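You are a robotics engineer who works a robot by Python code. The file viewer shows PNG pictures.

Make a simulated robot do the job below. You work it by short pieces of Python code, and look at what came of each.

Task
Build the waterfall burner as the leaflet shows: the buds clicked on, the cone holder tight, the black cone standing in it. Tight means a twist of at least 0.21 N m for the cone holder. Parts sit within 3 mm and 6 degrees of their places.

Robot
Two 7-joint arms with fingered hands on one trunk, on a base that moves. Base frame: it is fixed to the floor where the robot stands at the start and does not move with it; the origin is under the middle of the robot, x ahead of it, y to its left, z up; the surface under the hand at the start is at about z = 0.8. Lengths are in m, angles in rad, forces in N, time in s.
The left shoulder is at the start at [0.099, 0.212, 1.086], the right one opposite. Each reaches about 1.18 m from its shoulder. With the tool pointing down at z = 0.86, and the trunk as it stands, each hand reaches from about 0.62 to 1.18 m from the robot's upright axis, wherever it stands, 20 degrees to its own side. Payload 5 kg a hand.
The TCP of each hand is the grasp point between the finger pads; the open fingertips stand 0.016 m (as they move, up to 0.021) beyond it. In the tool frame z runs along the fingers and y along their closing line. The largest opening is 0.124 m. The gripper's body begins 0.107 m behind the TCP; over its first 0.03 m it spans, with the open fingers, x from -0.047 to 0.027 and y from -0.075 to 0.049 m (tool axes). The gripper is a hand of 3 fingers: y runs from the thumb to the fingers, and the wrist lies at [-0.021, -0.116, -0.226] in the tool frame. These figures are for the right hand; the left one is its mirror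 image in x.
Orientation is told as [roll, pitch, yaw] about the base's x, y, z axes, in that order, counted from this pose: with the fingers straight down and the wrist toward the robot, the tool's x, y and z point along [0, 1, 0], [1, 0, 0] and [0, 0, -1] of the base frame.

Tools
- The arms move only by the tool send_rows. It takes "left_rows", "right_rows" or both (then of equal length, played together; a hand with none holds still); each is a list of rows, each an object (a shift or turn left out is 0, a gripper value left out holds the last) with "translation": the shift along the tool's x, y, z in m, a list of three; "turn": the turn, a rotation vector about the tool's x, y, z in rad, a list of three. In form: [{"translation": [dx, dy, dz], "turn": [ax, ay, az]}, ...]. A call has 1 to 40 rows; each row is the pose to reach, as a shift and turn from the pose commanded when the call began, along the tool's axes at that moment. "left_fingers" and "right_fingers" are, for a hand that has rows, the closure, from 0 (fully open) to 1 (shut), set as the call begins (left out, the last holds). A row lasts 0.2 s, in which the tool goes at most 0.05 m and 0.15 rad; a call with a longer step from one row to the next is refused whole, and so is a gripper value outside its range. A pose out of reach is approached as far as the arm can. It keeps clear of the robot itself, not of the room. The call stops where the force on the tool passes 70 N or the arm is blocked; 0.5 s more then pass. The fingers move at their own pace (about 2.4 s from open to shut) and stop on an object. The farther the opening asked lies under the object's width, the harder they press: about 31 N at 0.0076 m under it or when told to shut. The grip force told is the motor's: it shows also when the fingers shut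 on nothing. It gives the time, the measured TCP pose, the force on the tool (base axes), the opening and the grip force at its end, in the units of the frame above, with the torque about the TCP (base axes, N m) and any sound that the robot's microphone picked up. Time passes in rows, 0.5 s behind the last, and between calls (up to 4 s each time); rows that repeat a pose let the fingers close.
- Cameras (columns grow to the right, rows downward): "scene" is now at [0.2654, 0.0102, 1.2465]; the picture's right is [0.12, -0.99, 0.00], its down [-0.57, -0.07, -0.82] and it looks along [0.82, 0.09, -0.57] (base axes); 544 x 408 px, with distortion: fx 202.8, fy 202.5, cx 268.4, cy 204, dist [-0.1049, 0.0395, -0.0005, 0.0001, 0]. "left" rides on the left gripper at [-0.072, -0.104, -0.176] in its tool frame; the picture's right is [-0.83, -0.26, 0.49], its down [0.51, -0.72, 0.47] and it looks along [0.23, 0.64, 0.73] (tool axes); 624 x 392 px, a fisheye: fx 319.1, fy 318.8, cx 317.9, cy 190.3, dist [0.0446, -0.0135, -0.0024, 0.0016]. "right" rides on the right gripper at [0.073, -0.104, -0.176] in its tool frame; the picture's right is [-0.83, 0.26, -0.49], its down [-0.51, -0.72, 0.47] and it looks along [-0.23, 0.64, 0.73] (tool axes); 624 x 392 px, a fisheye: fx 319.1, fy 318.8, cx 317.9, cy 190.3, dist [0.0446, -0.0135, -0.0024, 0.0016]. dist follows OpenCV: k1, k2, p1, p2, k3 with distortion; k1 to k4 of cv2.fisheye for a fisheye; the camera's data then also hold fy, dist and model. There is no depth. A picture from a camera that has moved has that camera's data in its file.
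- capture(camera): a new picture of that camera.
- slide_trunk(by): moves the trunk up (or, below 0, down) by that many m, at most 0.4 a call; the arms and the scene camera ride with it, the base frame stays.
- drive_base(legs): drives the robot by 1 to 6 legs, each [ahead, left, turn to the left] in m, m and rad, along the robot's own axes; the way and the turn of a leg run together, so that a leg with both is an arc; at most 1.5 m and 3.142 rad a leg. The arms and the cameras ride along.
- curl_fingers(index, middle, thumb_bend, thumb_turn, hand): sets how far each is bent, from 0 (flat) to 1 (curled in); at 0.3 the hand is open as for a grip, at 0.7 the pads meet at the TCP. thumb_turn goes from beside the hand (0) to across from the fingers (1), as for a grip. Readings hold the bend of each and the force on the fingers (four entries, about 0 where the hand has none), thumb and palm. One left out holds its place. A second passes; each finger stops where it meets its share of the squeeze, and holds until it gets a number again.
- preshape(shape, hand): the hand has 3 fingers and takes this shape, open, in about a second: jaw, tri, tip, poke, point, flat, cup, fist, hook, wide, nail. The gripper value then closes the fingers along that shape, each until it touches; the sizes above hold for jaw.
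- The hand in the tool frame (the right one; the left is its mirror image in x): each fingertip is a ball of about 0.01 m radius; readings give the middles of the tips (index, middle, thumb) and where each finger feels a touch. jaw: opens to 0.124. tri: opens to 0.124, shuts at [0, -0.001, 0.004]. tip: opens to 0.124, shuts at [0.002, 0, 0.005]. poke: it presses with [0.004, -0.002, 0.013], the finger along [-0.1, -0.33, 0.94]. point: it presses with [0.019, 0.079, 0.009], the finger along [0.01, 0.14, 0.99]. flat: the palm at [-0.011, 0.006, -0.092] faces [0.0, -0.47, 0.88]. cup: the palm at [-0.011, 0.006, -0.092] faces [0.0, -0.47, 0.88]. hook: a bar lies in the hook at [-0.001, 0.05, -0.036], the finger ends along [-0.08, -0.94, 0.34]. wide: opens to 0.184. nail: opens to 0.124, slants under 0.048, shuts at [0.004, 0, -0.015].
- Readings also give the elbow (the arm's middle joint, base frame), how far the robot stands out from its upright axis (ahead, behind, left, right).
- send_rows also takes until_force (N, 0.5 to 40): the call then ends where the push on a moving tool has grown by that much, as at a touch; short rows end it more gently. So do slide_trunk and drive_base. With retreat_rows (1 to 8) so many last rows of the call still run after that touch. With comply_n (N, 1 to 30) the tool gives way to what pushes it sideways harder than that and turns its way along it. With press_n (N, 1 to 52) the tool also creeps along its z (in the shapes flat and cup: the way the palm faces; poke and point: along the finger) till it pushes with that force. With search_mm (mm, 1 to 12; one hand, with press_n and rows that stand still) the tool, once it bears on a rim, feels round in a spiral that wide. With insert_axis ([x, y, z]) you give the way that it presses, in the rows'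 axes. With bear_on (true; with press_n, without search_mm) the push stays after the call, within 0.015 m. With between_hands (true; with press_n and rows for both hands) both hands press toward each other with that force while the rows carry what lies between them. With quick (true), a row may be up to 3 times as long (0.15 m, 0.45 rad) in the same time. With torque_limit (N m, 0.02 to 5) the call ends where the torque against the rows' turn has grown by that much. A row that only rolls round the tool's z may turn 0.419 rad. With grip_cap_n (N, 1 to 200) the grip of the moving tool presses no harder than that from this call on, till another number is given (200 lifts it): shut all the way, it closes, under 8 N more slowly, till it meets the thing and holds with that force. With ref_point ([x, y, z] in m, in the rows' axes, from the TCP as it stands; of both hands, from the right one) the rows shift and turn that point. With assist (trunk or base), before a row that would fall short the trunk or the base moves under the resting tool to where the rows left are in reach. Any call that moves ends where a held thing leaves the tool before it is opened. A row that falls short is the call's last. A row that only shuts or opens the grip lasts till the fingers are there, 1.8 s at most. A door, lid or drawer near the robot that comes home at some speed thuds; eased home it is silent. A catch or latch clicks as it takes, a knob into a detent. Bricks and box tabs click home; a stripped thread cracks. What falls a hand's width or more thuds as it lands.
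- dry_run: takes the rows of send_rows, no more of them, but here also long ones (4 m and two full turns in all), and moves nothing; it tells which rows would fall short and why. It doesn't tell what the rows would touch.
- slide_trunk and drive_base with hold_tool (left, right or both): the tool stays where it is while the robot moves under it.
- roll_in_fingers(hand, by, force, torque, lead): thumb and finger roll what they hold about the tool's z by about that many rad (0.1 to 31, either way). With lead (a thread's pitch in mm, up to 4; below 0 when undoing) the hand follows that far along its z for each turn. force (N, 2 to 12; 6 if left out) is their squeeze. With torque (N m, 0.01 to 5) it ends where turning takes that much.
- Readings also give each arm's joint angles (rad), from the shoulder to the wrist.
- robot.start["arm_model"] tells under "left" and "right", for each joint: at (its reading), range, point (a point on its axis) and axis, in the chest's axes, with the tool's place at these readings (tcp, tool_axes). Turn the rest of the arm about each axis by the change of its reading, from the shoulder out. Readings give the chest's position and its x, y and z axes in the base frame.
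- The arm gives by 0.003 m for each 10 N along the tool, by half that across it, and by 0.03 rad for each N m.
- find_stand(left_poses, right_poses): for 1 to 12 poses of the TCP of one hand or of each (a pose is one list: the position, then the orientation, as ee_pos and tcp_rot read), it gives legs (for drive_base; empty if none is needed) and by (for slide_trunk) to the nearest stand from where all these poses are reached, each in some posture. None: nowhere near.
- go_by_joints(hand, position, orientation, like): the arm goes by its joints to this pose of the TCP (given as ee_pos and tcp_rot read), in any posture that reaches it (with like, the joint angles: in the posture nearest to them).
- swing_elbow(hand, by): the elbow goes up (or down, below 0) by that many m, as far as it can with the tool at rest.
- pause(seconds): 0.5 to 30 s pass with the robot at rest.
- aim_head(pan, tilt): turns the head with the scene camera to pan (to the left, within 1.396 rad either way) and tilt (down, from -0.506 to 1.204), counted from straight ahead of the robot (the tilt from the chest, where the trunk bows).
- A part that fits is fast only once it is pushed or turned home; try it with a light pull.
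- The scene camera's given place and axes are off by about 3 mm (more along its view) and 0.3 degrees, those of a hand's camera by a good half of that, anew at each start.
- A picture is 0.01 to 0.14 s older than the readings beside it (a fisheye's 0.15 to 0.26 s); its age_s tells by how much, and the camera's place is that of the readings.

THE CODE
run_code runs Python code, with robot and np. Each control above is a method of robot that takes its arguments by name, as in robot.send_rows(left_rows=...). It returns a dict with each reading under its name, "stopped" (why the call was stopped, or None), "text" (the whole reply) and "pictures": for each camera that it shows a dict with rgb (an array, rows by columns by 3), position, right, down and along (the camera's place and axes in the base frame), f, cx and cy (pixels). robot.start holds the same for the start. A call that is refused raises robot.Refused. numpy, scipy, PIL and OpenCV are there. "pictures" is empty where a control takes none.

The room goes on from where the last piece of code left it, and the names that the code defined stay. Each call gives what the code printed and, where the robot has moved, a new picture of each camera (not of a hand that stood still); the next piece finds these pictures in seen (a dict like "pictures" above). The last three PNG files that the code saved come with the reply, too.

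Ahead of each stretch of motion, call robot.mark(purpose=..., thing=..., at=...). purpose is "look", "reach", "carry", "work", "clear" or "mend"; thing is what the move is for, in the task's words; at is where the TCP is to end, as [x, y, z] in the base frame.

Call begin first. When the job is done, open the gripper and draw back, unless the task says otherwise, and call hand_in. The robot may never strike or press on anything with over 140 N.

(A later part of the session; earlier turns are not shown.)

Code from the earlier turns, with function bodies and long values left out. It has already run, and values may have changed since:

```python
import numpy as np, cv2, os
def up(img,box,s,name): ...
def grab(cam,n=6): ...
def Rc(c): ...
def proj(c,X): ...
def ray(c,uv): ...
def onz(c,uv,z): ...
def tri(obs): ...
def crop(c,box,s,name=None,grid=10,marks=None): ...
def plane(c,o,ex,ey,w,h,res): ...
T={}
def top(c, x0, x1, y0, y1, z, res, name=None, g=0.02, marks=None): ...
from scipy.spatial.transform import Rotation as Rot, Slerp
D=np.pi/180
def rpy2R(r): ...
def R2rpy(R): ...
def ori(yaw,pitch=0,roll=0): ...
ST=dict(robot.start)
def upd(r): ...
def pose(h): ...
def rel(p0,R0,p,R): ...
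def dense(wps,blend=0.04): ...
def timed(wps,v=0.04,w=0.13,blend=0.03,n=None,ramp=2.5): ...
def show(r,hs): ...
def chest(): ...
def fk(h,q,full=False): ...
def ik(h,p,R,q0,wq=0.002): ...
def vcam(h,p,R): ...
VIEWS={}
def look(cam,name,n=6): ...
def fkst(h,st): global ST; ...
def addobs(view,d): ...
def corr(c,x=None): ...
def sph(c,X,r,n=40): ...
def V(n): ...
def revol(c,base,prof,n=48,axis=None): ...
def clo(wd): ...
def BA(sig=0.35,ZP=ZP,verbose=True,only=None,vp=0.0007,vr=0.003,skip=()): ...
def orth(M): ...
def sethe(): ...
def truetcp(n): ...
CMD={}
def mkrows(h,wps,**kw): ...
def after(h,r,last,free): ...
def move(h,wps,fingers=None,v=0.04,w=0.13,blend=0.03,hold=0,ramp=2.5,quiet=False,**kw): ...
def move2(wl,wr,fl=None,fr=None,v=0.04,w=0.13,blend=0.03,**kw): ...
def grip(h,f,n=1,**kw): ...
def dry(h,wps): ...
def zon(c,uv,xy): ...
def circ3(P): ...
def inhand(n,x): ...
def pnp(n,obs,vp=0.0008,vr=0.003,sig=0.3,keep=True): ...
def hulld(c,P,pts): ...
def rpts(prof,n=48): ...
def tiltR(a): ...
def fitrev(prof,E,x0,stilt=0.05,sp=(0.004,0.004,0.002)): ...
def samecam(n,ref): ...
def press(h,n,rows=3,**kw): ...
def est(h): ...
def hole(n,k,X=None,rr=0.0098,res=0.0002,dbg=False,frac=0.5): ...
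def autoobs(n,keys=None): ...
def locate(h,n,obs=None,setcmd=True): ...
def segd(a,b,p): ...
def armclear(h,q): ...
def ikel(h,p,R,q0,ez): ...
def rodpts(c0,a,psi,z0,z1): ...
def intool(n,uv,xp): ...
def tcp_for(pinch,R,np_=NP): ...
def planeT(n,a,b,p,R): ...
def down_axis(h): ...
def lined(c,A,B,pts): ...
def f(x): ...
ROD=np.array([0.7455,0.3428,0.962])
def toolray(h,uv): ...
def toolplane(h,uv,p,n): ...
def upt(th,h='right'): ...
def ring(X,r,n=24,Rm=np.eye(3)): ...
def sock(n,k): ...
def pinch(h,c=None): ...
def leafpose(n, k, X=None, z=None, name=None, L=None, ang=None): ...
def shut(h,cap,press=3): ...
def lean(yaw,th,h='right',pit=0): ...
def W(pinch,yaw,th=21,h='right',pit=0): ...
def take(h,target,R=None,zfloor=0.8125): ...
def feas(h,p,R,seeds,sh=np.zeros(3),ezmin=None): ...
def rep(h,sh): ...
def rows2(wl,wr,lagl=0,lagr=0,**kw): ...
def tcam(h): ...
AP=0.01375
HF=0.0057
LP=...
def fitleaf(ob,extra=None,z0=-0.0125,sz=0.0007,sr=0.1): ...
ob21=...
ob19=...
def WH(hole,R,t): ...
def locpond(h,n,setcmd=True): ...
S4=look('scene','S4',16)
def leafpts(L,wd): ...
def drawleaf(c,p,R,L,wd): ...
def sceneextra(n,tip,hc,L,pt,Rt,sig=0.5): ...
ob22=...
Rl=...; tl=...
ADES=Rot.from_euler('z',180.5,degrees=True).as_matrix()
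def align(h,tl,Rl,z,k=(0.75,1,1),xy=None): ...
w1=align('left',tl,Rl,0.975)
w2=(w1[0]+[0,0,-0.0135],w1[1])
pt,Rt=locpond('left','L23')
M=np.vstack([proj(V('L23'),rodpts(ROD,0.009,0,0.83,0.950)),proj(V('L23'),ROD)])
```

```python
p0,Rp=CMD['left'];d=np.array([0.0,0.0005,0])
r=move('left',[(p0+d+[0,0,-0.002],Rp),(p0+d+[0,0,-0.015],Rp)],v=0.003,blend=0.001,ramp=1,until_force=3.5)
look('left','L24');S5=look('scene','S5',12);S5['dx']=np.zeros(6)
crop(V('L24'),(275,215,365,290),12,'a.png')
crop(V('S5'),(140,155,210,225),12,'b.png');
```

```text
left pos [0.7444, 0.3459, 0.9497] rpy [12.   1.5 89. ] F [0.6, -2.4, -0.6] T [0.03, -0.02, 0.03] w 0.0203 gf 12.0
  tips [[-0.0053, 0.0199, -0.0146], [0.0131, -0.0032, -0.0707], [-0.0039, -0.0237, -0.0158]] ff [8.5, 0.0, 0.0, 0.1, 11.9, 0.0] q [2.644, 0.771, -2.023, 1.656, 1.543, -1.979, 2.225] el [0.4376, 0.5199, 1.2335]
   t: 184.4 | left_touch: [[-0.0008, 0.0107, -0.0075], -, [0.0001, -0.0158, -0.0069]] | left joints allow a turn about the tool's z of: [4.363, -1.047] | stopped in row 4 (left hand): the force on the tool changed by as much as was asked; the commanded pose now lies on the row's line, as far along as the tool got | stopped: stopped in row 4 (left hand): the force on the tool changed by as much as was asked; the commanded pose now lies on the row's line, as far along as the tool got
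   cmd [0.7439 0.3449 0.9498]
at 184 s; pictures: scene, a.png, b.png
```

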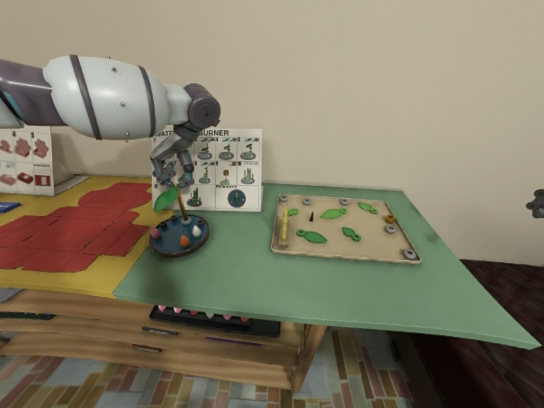

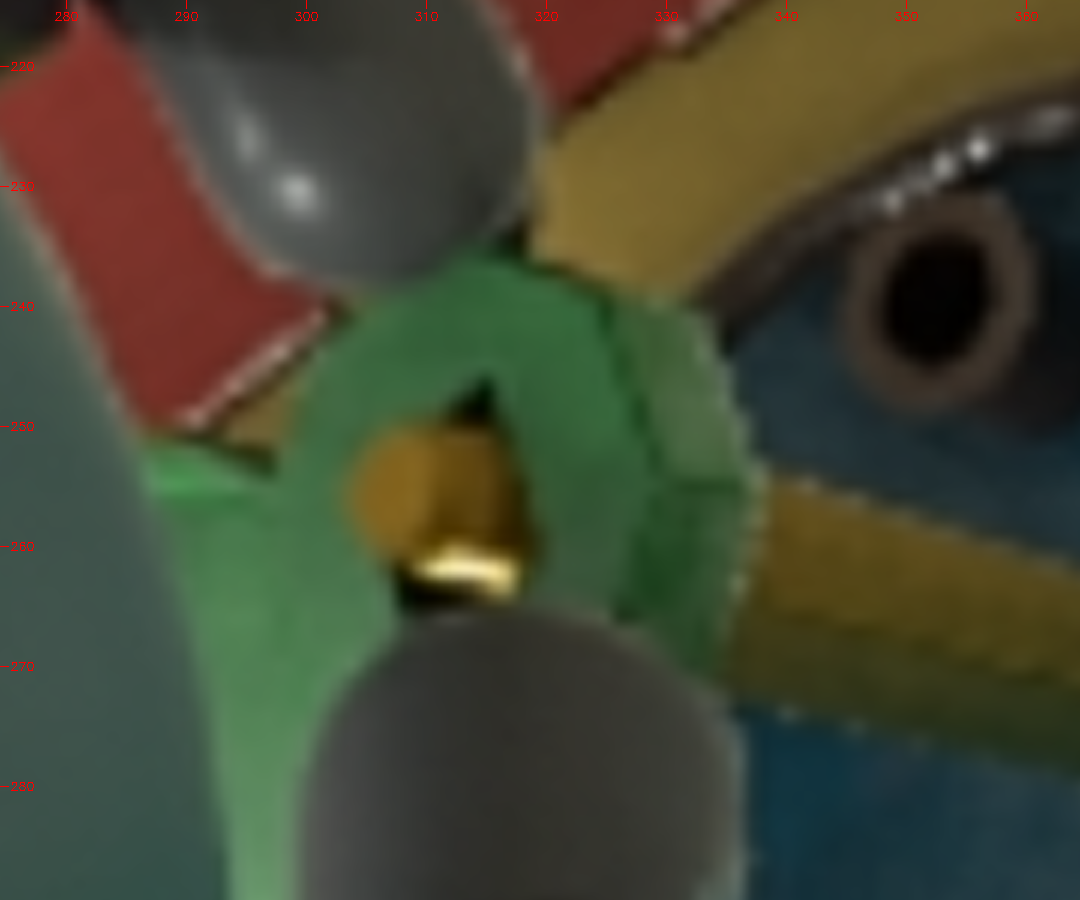

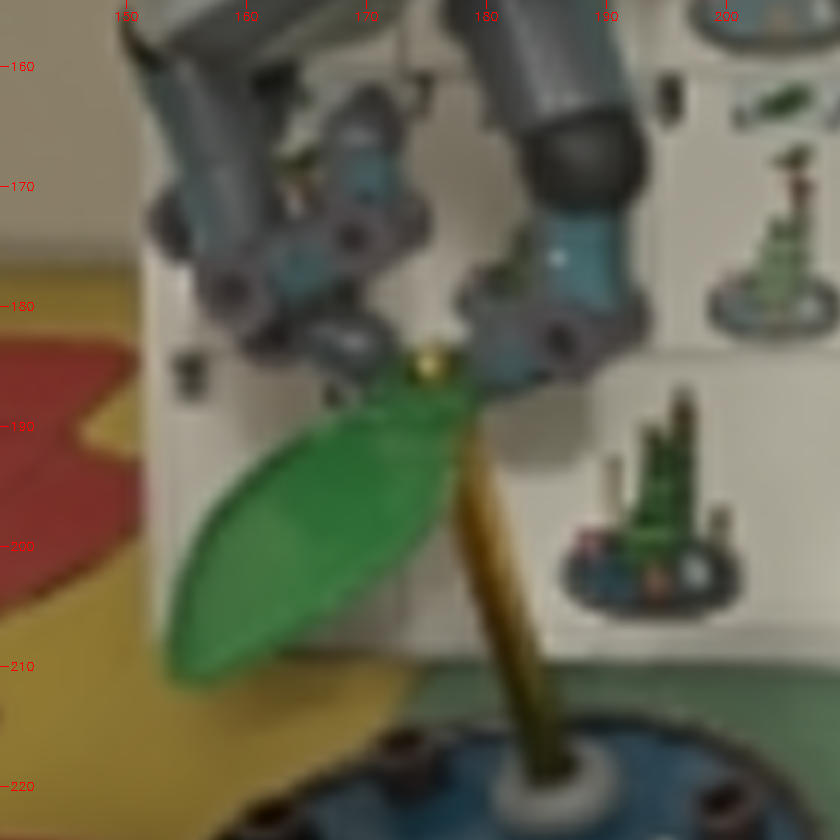

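```python
pt,Rt=locpond('left','L24',setcmd=False)
ob24={'h--':(315,245.5),'h-+':(320,259.5),'v2':(324.5,239),'v3':(329.7,254.8),'b3':(338,255),'b2':(332.8,240.5),'v7':(297.5,254)}
ob24.pop('v7')
tl,Rl=fitleaf(ob24,sceneextra('S5',(154.3,211),(175.5,185.5),0.112,pt,Rt),z0=-0.0108,sr=0.25)
A=Rt@Rl;print('hole',(pt+Rt@tl).round(4),'dir',np.degrees(np.arctan2(A[1,0],A[0,0])).round(1),'pitch',np.degrees(np.arcsin(A[2,0])).round(1),'roll',np.degrees(np.arcsin(A[2,1])).round(1))
print('stud',onz(V('L24'),(307,255.7),0.962),onz(V('L23'),(312.3,255.6),0.962),zon(V('L24'),(307,255.7),ROD[:2]))
M=np.vstack([proj(V('L24'),rodpts(ROD,0.009,0,0.83,0.950)),proj(V('L24'),ring(ROD,0.0032,12)),drawleaf(V('L24'),pt+Rt@tl,A,0.113,0.05)[:17]])
crop(V('L24'),(285,225,425,305),10,'a.png',marks=M)
print(robot.pause.__doc__ if hasattr(robot.pause,'__doc__') else '')
```

```text
L24 dx [ 0.71 -0.52  1.69] [-0.06 -0.08  0.16] res [ 0.3  0.   0.   0.6 -0.2 -0.7]
true [0.7431 0.3456 0.9488] [11.81  1.58 88.98] est [0.7439 0.3449 0.9498] [11.98  1.56 88.97] cmd [0.7439 0.3449 0.9498] [12.02  1.56 89.  ]
leaf in tool [-0.0012 -0.0039 -0.0105] roll,sag,yaw [-4.5 16.6 -2. ] sd [1.2 0.8 0.7] res [ 0.9  0.4  0.2  1.8 -0.8 -1.6 -0.2 -1.4  0.4  1.6 -0.4 -0.8  0.4 -0.3
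  1.2 -0.1 -0.5 -0.3]
hole [0.7464 0.3419 0.959 ] dir 176.5 pitch -4.8 roll -2.8
stud [0.74499665 0.3429026  0.962     ] [0.74595661 0.34278835 0.962     ] [0.7453137  0.34260291 0.96244809]
None
at 184 s; pictures: a.png
```

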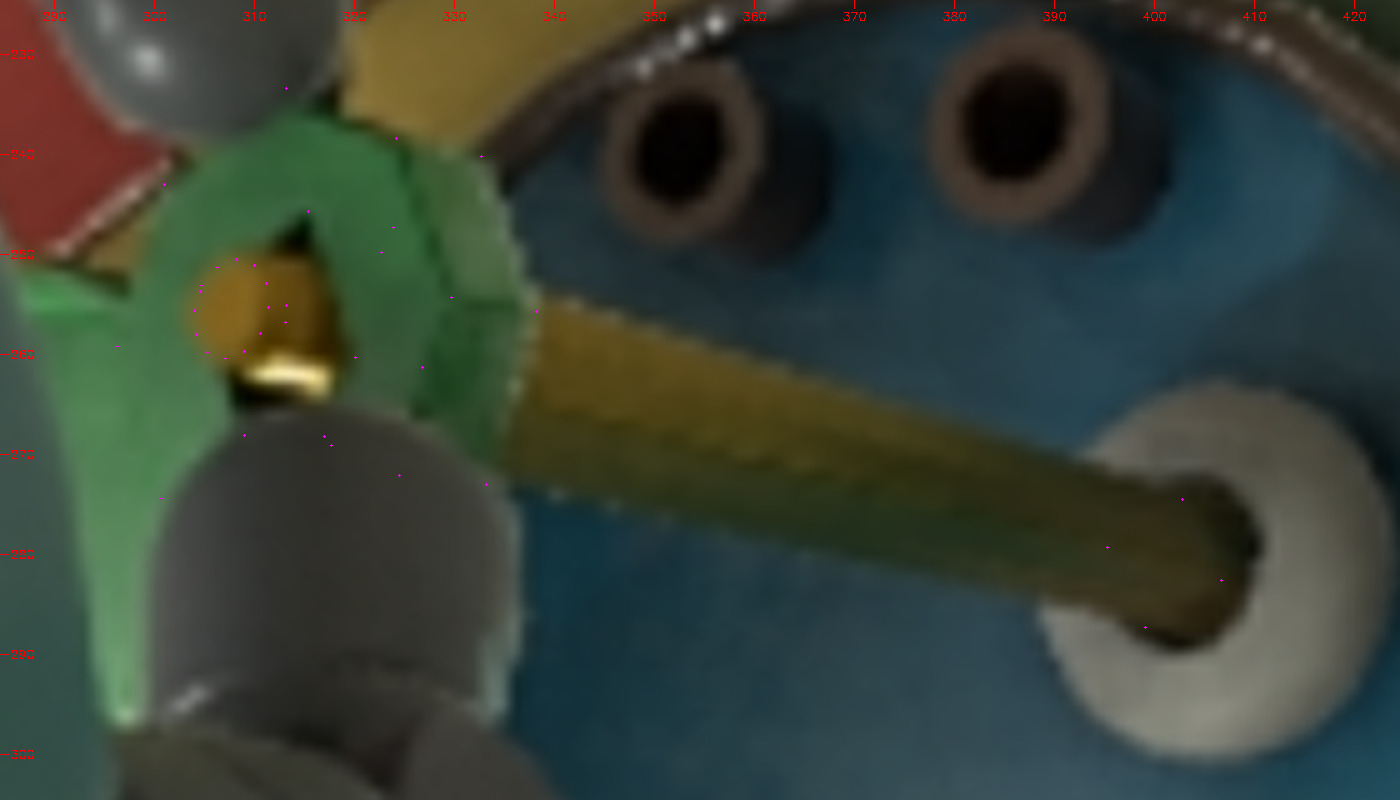

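```python
p0,Rp=CMD['left'];d=np.array([-0.0010,-0.0005,0])
r=move('left',[(p0+d+[0,0,-0.001],Rp),(p0+d+[0,0,-0.013],Rp)],v=0.002,blend=0.001,ramp=1,until_force=6,comply_n=1.0)
look('left','L25');S5=look('scene','S6',12);S5['dx']=np.zeros(6)
crop(V('L25'),(265,205,365,290),11,'a.png')
crop(V('S6'),(140,155,210,225),12,'b.png');
```

```text
left pos [0.7443, 0.3454, 0.9375] rpy [12.   1.6 89.1] F [1.1, -3.3, 1.1] T [-0.05, 0.01, 0.0] w 0.0204 gf 12.9
  tips [[-0.0053, 0.0199, -0.0146], [0.0131, -0.0032, -0.0707], [-0.0039, -0.0237, -0.0158]] ff [9.3, 0.1, 0.0, 0.0, 12.2, 0.0] q [2.627, 0.773, -2.023, 1.658, 1.534, -1.969, 2.234] el [0.4363, 0.5261, 1.2282]
   t: 186.4 | left_touch: [[-0.0005, 0.0105, -0.0071], -, [0.0018, -0.0161, -0.0065]] | left joints allow a turn about the tool's z of: [4.712, -1.047] | stopped: None
   cmd [0.7441 0.3449 0.9379]
at 186 s; pictures: scene, left, a.png, b.png
```

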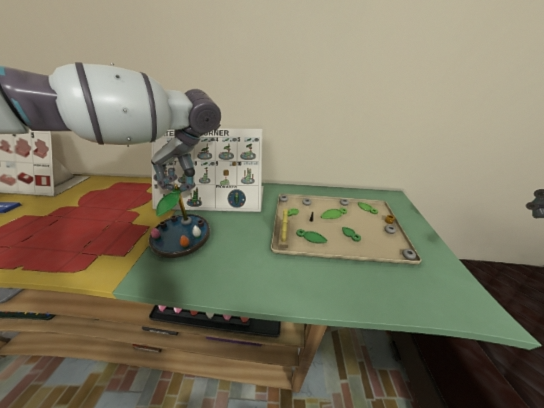

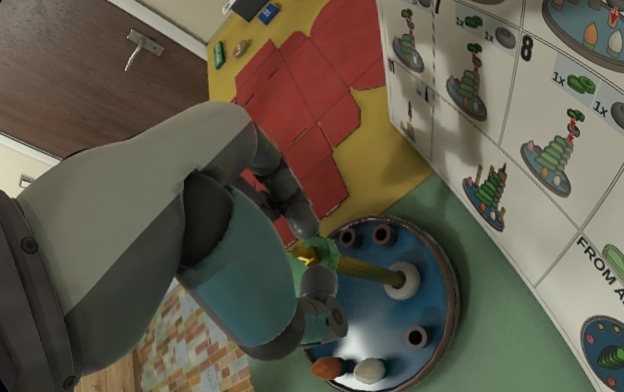

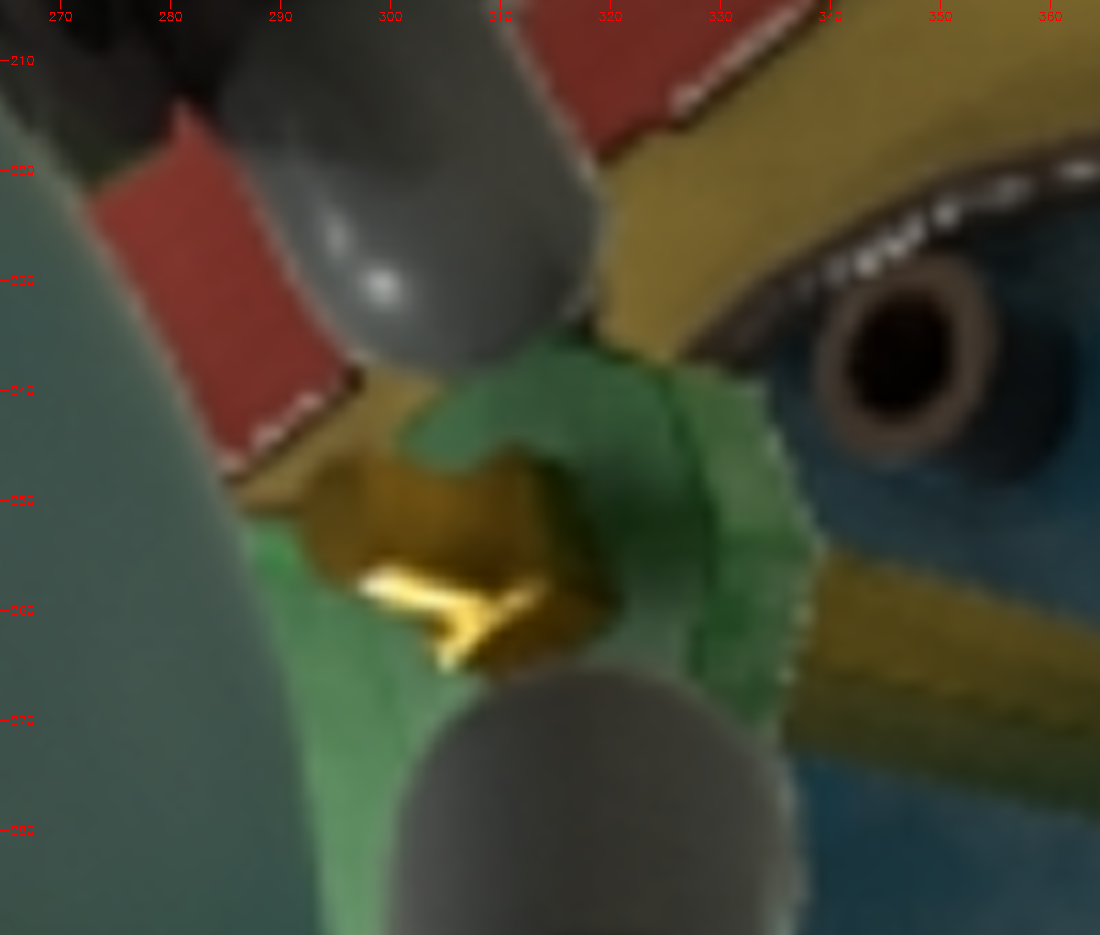

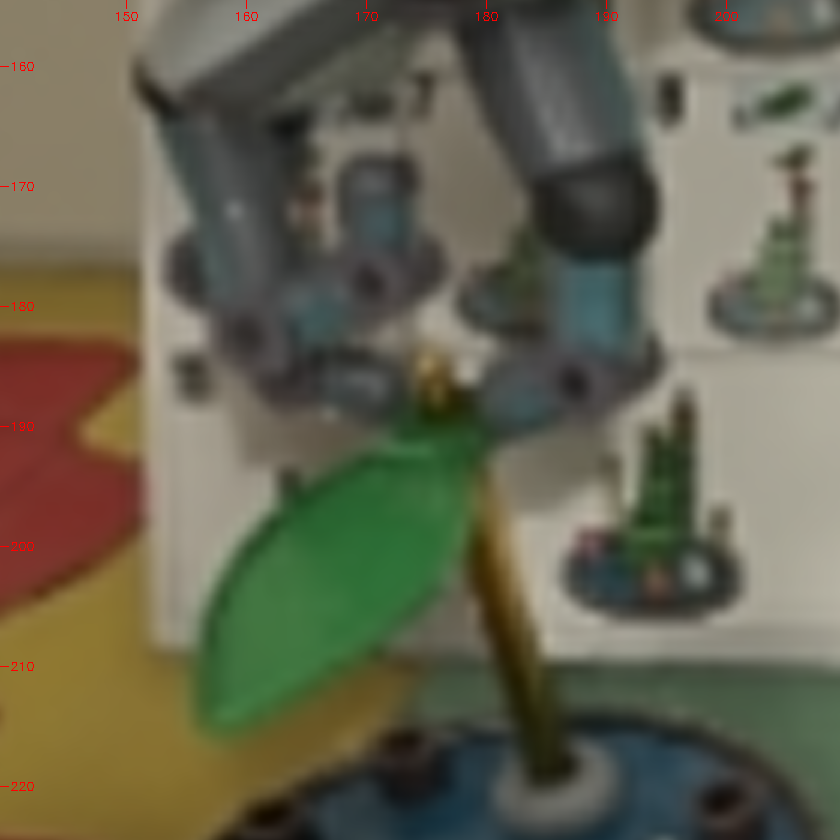

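```python
cL=look('left','L26',4); cS=look('scene','S7',4); VIEWS['S7']['dx']=np.zeros(6); cR=look('right','R39',3)
from PIL import Image
Image.fromarray(cL['rgb'].astype(np.uint8)).resize((1248,784),Image.LANCZOS).save('a.png')
u=proj(V('S7'),ROD);print(u)
crop(V('S7'),(int(u[0])-70,int(u[1])-50,int(u[0])+70,int(u[1])+70),7,'b.png')
print(CMD['left'][0],R2rpy(CMD['left'][1])/D, tl if 'tl' in globals() else None)
print(ST['left_fingertips'],ST['left_force'])
```

```text
[175.33306767 184.22932561]
[0.74411014 0.34492703 0.93785551] [12.02384002  1.56011725 89.0027964 ] [-0.00124038 -0.00392159 -0.01050292]
[[-0.0053, 0.0199, -0.0146], [0.0131, -0.0032, -0.0707], [-0.0039, -0.0237, -0.0158]] [1.1, -3.3, 1.1]
at 186 s; pictures: a.png, b.png
```

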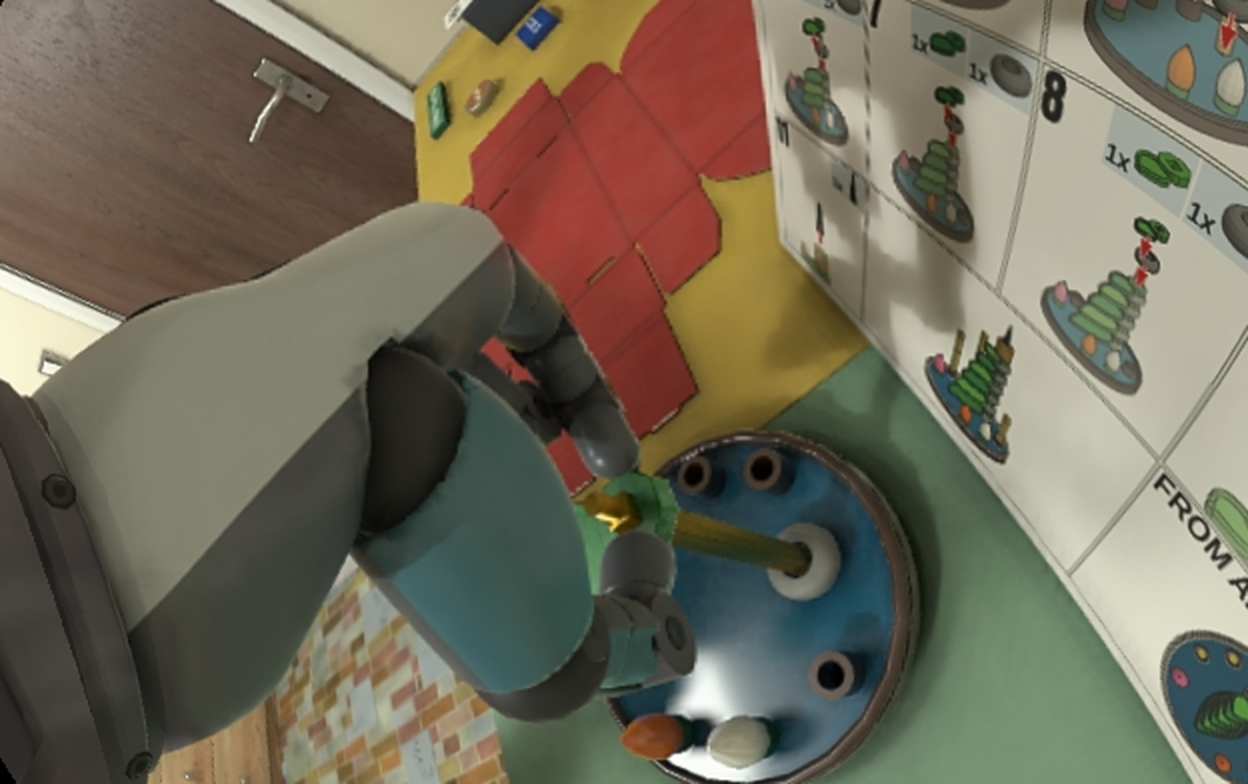

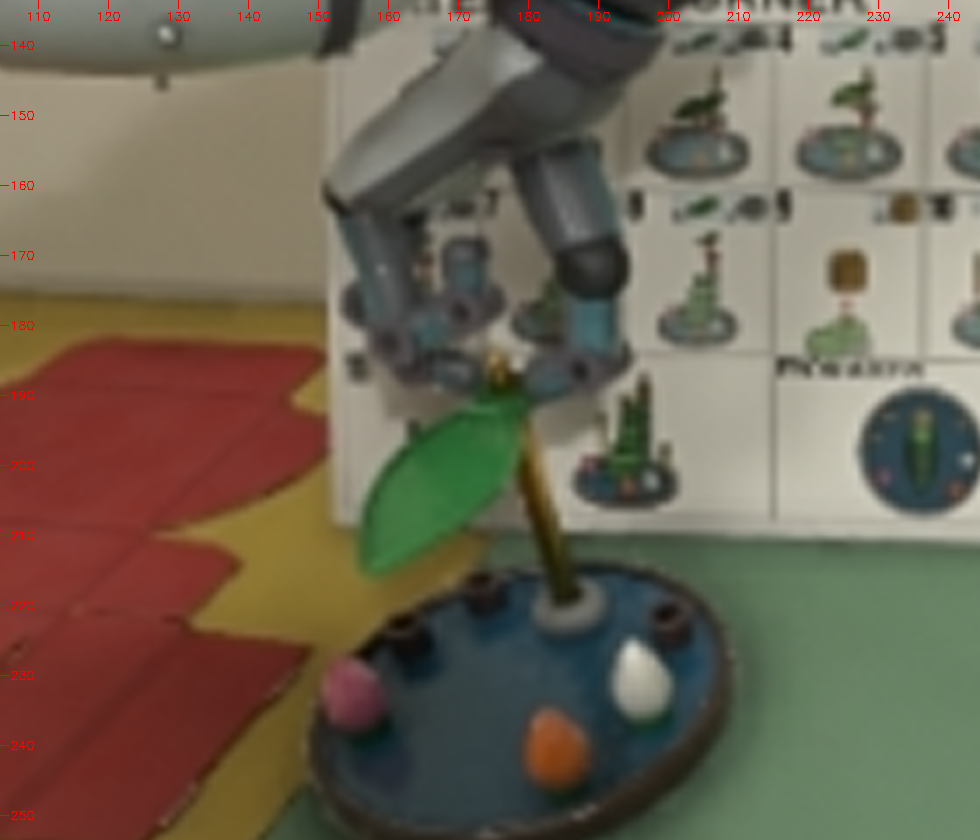

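```python
robot.mark(purpose='carry',thing='largest leaf',at=[0.7455,0.3445,0.826])
p,R=CMD['left'];pv=np.array([tl[0],tl[1],-0.007]);P0=p+R@pv;print(P0)
def about(P0,pv,R): return (P0-R@pv,R)
Rs=[R@Rot.from_rotvec([0,-a*D,0]).as_matrix() for a in (6,12,18)]
print([ (R2rpy(x)/D).round(1) for x in Rs], (R2rpy(lean(89,6,'left',-1.5))/D).round(1))
P1=P0+[0.0002,-0.0007,0]
r=move('left',[about(P1+[0,0,-0.0007*i],pv,x) for i,x in enumerate(Rs)],v=0.005,w=0.05,blend=0.002,ramp=1.5,until_force=5)
```

```text
[0.74671603 0.34114033 0.94454787]
[array([ 6. ,  1.6, 89. ]), array([ 0. ,  1.6, 89. ]), array([-6. ,  1.6, 89. ])] [-6.  -1.5 89. ]
left pos [0.7454, 0.3451, 0.9365] rpy [-6.   1.7 88.8] F [-1.0, 0.9, 1.3] T [0.02, 0.01, 0.05] w 0.0203 gf 12.1
  tips [[-0.0056, 0.0184, -0.0148], [0.0131, -0.0032, -0.0707], [-0.002, -0.0231, -0.0162]] ff [9.4, 0.0, 0.0, 0.1, 8.8, 0.0] q [2.653, 0.878, -2.014, 1.868, 1.36, -1.836, 2.468] el [0.4009, 0.5577, 1.2211]
   t: 188.3 | left_touch: [[-0.0009, 0.0117, -0.0078], -, [0.0018, -0.0156, -0.0055]] | left joints allow a turn about the tool's z of: [5.236, -0.698] | stopped: None
   cmd [0.7465 0.3442 0.936 ]
at 188 s; pictures: scene, left
```

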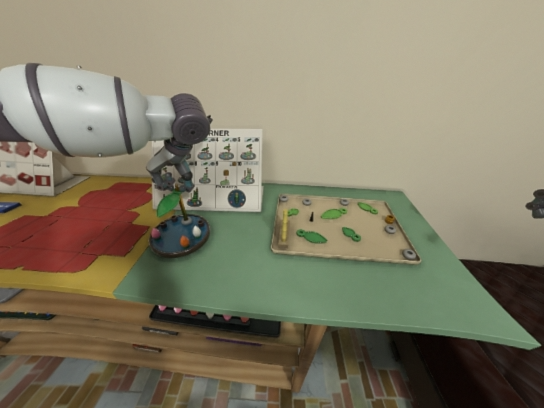

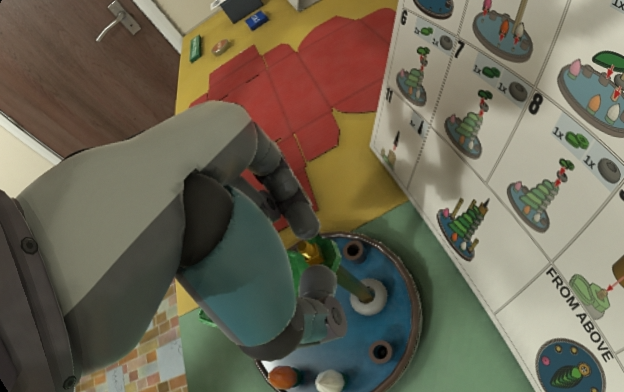

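```python
cL=look('left','L27',4); cS=look('scene','S8',4); VIEWS['S8']['dx']=np.zeros(6)
crop(cL,(260,190,400,320),7,'a.png')
crop(V('S8'),(135,150,225,250),8,'b.png')
```

```text
at 188 s; pictures: a.png, b.png
```

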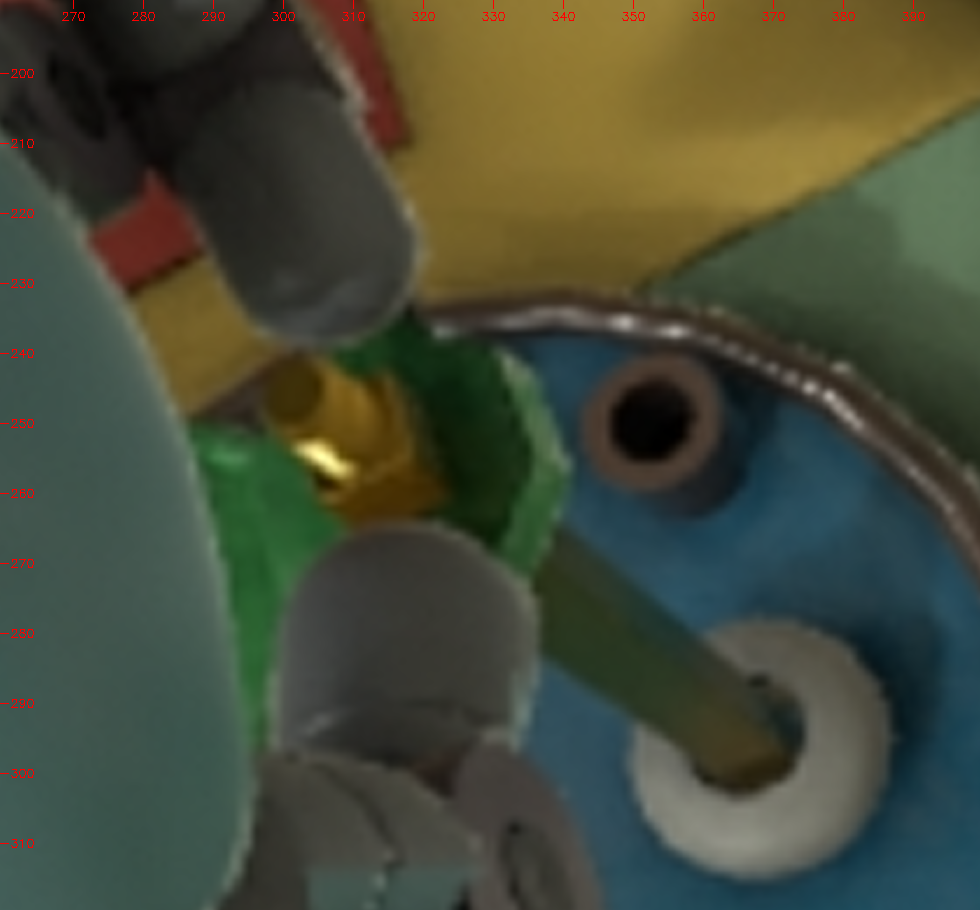

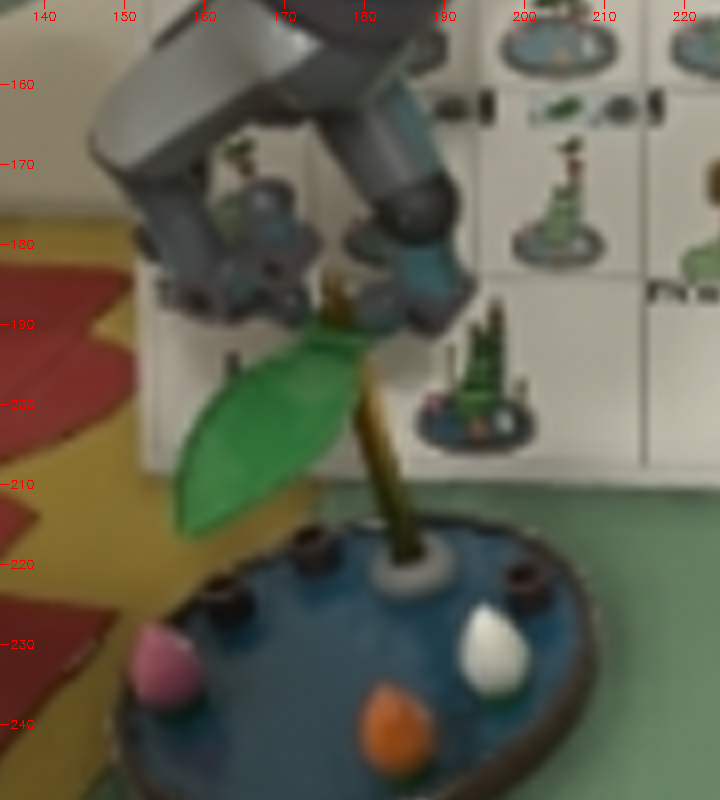

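```python
p,R=CMD['left'];pv=np.array([-0.0003,tl[1],-0.0068]);P0=p+R@pv;print(P0)
Rs=[R@Rot.from_rotvec([0,-a*D,0]).as_matrix() for a in (5,10,14.5)]
r=move('left',[about(P0+[0,0.0002,-dz],pv,x) for dz,x in zip((0.002,0.006,0.012),Rs)],v=0.005,w=0.05,blend=0.002,ramp=1.5,until_force=5)
print(r['left_touch'])
```

```text
[0.74600158 0.34044817 0.94285116]
left pos [0.7467, 0.3438, 0.9351] rpy [-10.3   2.   88.8] F [0.8, -0.5, -1.4] T [0.0, 0.02, 0.03] w 0.0202 gf 11.9
  tips [[-0.0056, 0.0184, -0.0148], [0.0131, -0.0032, -0.0707], [-0.002, -0.0231, -0.0162]] ff [9.1, 0.1, 0.1, 0.0, 8.2, 0.1] q [2.648, 0.906, -2.004, 1.915, 1.307, -1.81, 2.524] el [0.3947, 0.5678, 1.2144]
   t: 189.7 | left_touch: [[0.0002, 0.0121, -0.0072], -, [0.0031, -0.0152, -0.0064]] | left joints allow a turn about the tool's z of: [5.236, -0.524] | stopped in row 4 (left hand): the force on the tool changed by as much as was asked; the commanded pose now lies on the row's line, as far along as the tool got | stopped: stopped in row 4 (left hand): the force on the tool changed by as much as was asked; the commanded pose now lies on the row's line, as far along as the tool got
   cmd [0.7463 0.344  0.935 ]
[[0.0002, 0.0121, -0.0072], None, [0.0031, -0.0152, -0.0064]]
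at 190 s; pictures: scene, left
```

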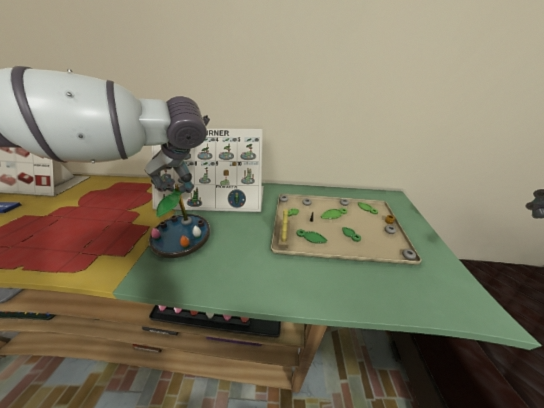

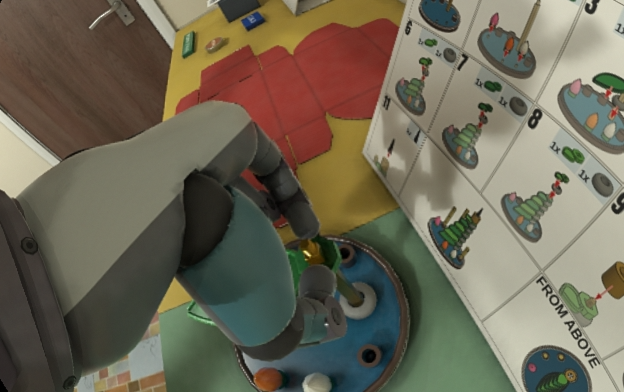

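```python
cL=look('left','L28',4); cS=look('scene','S9',4); VIEWS['S9']['dx']=np.zeros(6); cR=look('right','R39',4)
crop(cL,(260,190,400,320),7,'a.png')
crop(V('S9'),(135,150,225,250),8,'b.png')
u=proj(V('R39'),ROD);print(u)
Image.fromarray(cR['rgb'].astype(np.uint8)).save('c.png')
print(robot.pause.__doc__)
```

```text
[ -6.18332685 -73.48377014]
None
at 190 s; pictures: a.png, b.png, c.png
```

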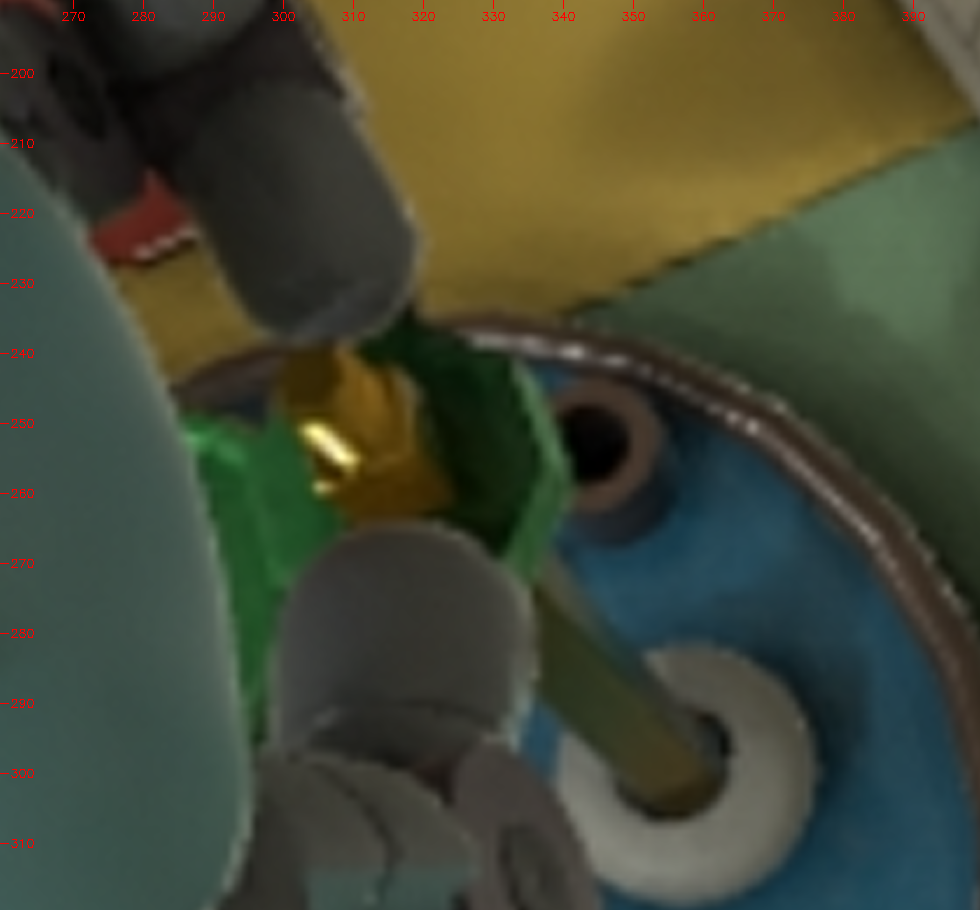

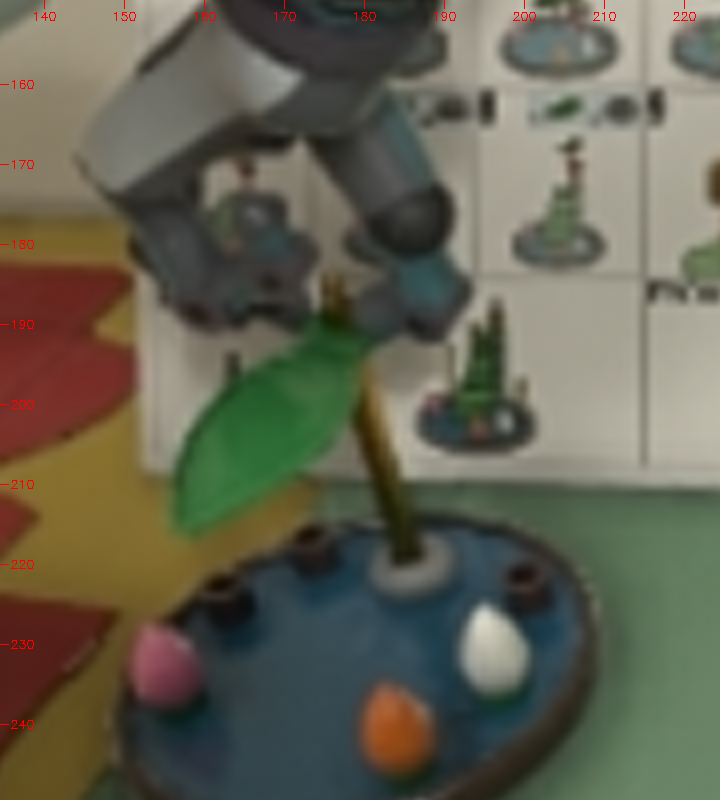

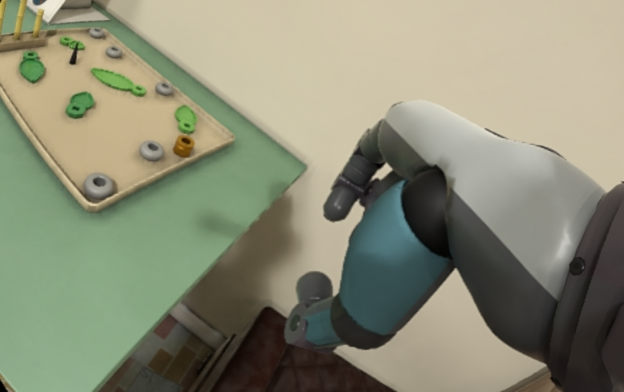

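```python
p,R=CMD['left'];pv=np.array([0.001,tl[1],-0.0068]);P0=p+R@pv;print(P0)
Rs=[R@Rot.from_rotvec([0,-a*D,0]).as_matrix() for a in (4,8,10.5)]
r=move('left',[about(P0+[0,0.0,-dz],pv,x) for dz,x in zip((0.003,0.008,0.016),Rs)],v=0.005,w=0.04,blend=0.002,ramp=1.5,until_force=7)
print(r['left_touch'])
cL=look('left','L29',4);crop(cL,(260,190,400,320),7,'a.png')
```

```text
[0.74403844 0.34036008 0.94161044]
left pos [0.7477, 0.3445, 0.9195] rpy [-20.9   1.9  88.8] F [-2.0, -0.3, 0.7] T [0.04, -0.03, 0.01] w 0.0201 gf 12.4
  tips [[-0.0056, 0.019, -0.0147], [0.0131, -0.0032, -0.0707], [-0.003, -0.023, -0.0168]] ff [10.5, 0.0, 0.1, 0.0, 10.3, 0.1] q [2.637, 0.953, -2.028, 2.026, 1.154, -1.742, 2.681] el [0.3786, 0.5854, 1.2041]
   t: 191.4 | left_touch: [[0.0008, 0.0126, -0.0068], -, [0.0026, -0.0149, -0.0061]] | left joints allow a turn about the tool's z of: [2.094, -0.349] | stopped: None
   cmd [0.7475 0.344  0.9195]
[[0.0008, 0.0126, -0.0068], None, [0.0026, -0.0149, -0.0061]]
at 191 s; pictures: scene, left, a.png
```

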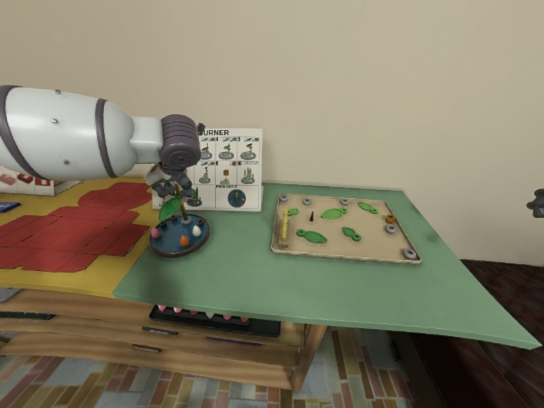

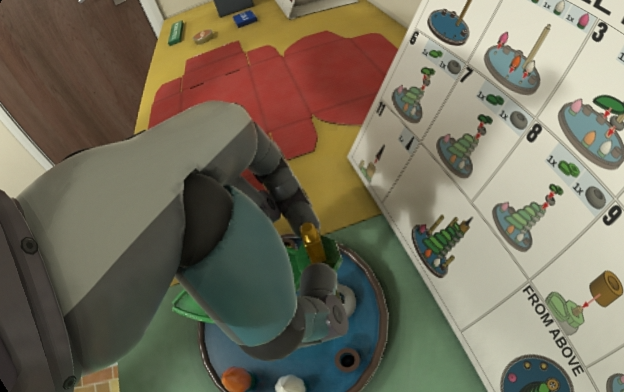

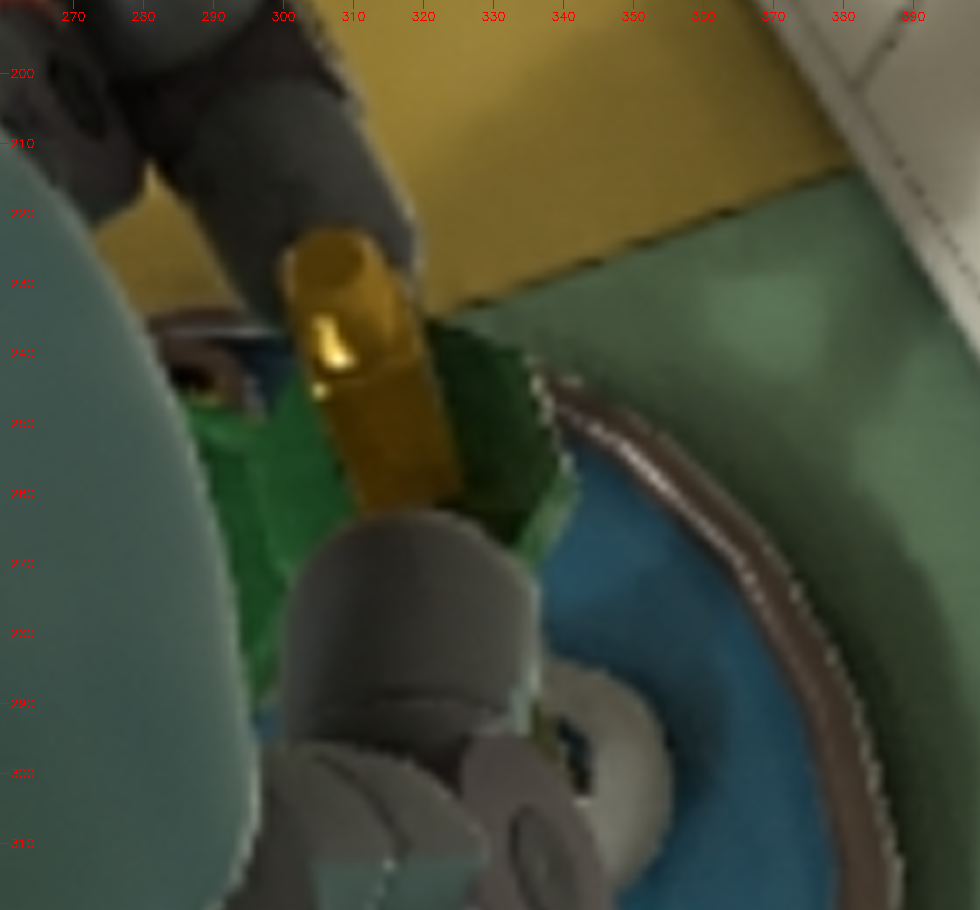

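```python
p,R=CMD['left']
r=move('left',[(p+[-0.0007,0,-0.008],R),(p+[-0.001,0,-0.097],R)],v=0.005,w=0.04,blend=0.002,ramp=1.5,until_force=6,comply_n=1.5)
print(r['left_touch'], (CMD['left'][0]+CMD['left'][1]@pv).round(4))
cL=look('left','L30',4);crop(cL,(230,170,430,350),5,'a.png')
cS=look('scene','S10',4); VIEWS['S10']['dx']=np.zeros(6);crop(V('S10'),(135,165,225,265),8,'b.png')
```

```text
left pos [0.7472, 0.3448, 0.8307] rpy [-20.9   1.8  88.8] F [-1.3, 0.2, -0.2] T [0.0, -0.01, 0.0] w 0.02 gf 12.7
  tips [[-0.0045, 0.0196, -0.0135], [0.0131, -0.0032, -0.0707], [-0.003, -0.023, -0.0168]] ff [10.7, 0.0, 0.0, 0.0, 10.2, 0.0] q [2.484, 0.951, -2.04, 2.025, 1.033, -1.681, 2.758] el [0.3941, 0.578, 1.1572]
   t: 196.0 | left_touch: [[0.0004, 0.0121, -0.0072], -, [0.0018, -0.0148, -0.0058]] | left joints allow a turn about the tool's z of: [2.094, -0.349] | stopped in row 21 (left hand): the force on the tool changed by as much as was asked; the commanded pose now lies on the row's line, as far along as the tool got | stopped: stopped in row 21 (left hand): the force on the tool changed by as much as was asked; the commanded pose now lies on the row's line, as far along as the tool got
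   cmd [0.7471 0.3448 0.8309]
[[0.0004, 0.0121, -0.0072], None, [0.0018, -0.0148, -0.0058]] [0.7437 0.3412 0.837 ]
at 196 s; pictures: scene, left, a.png, b.png
```

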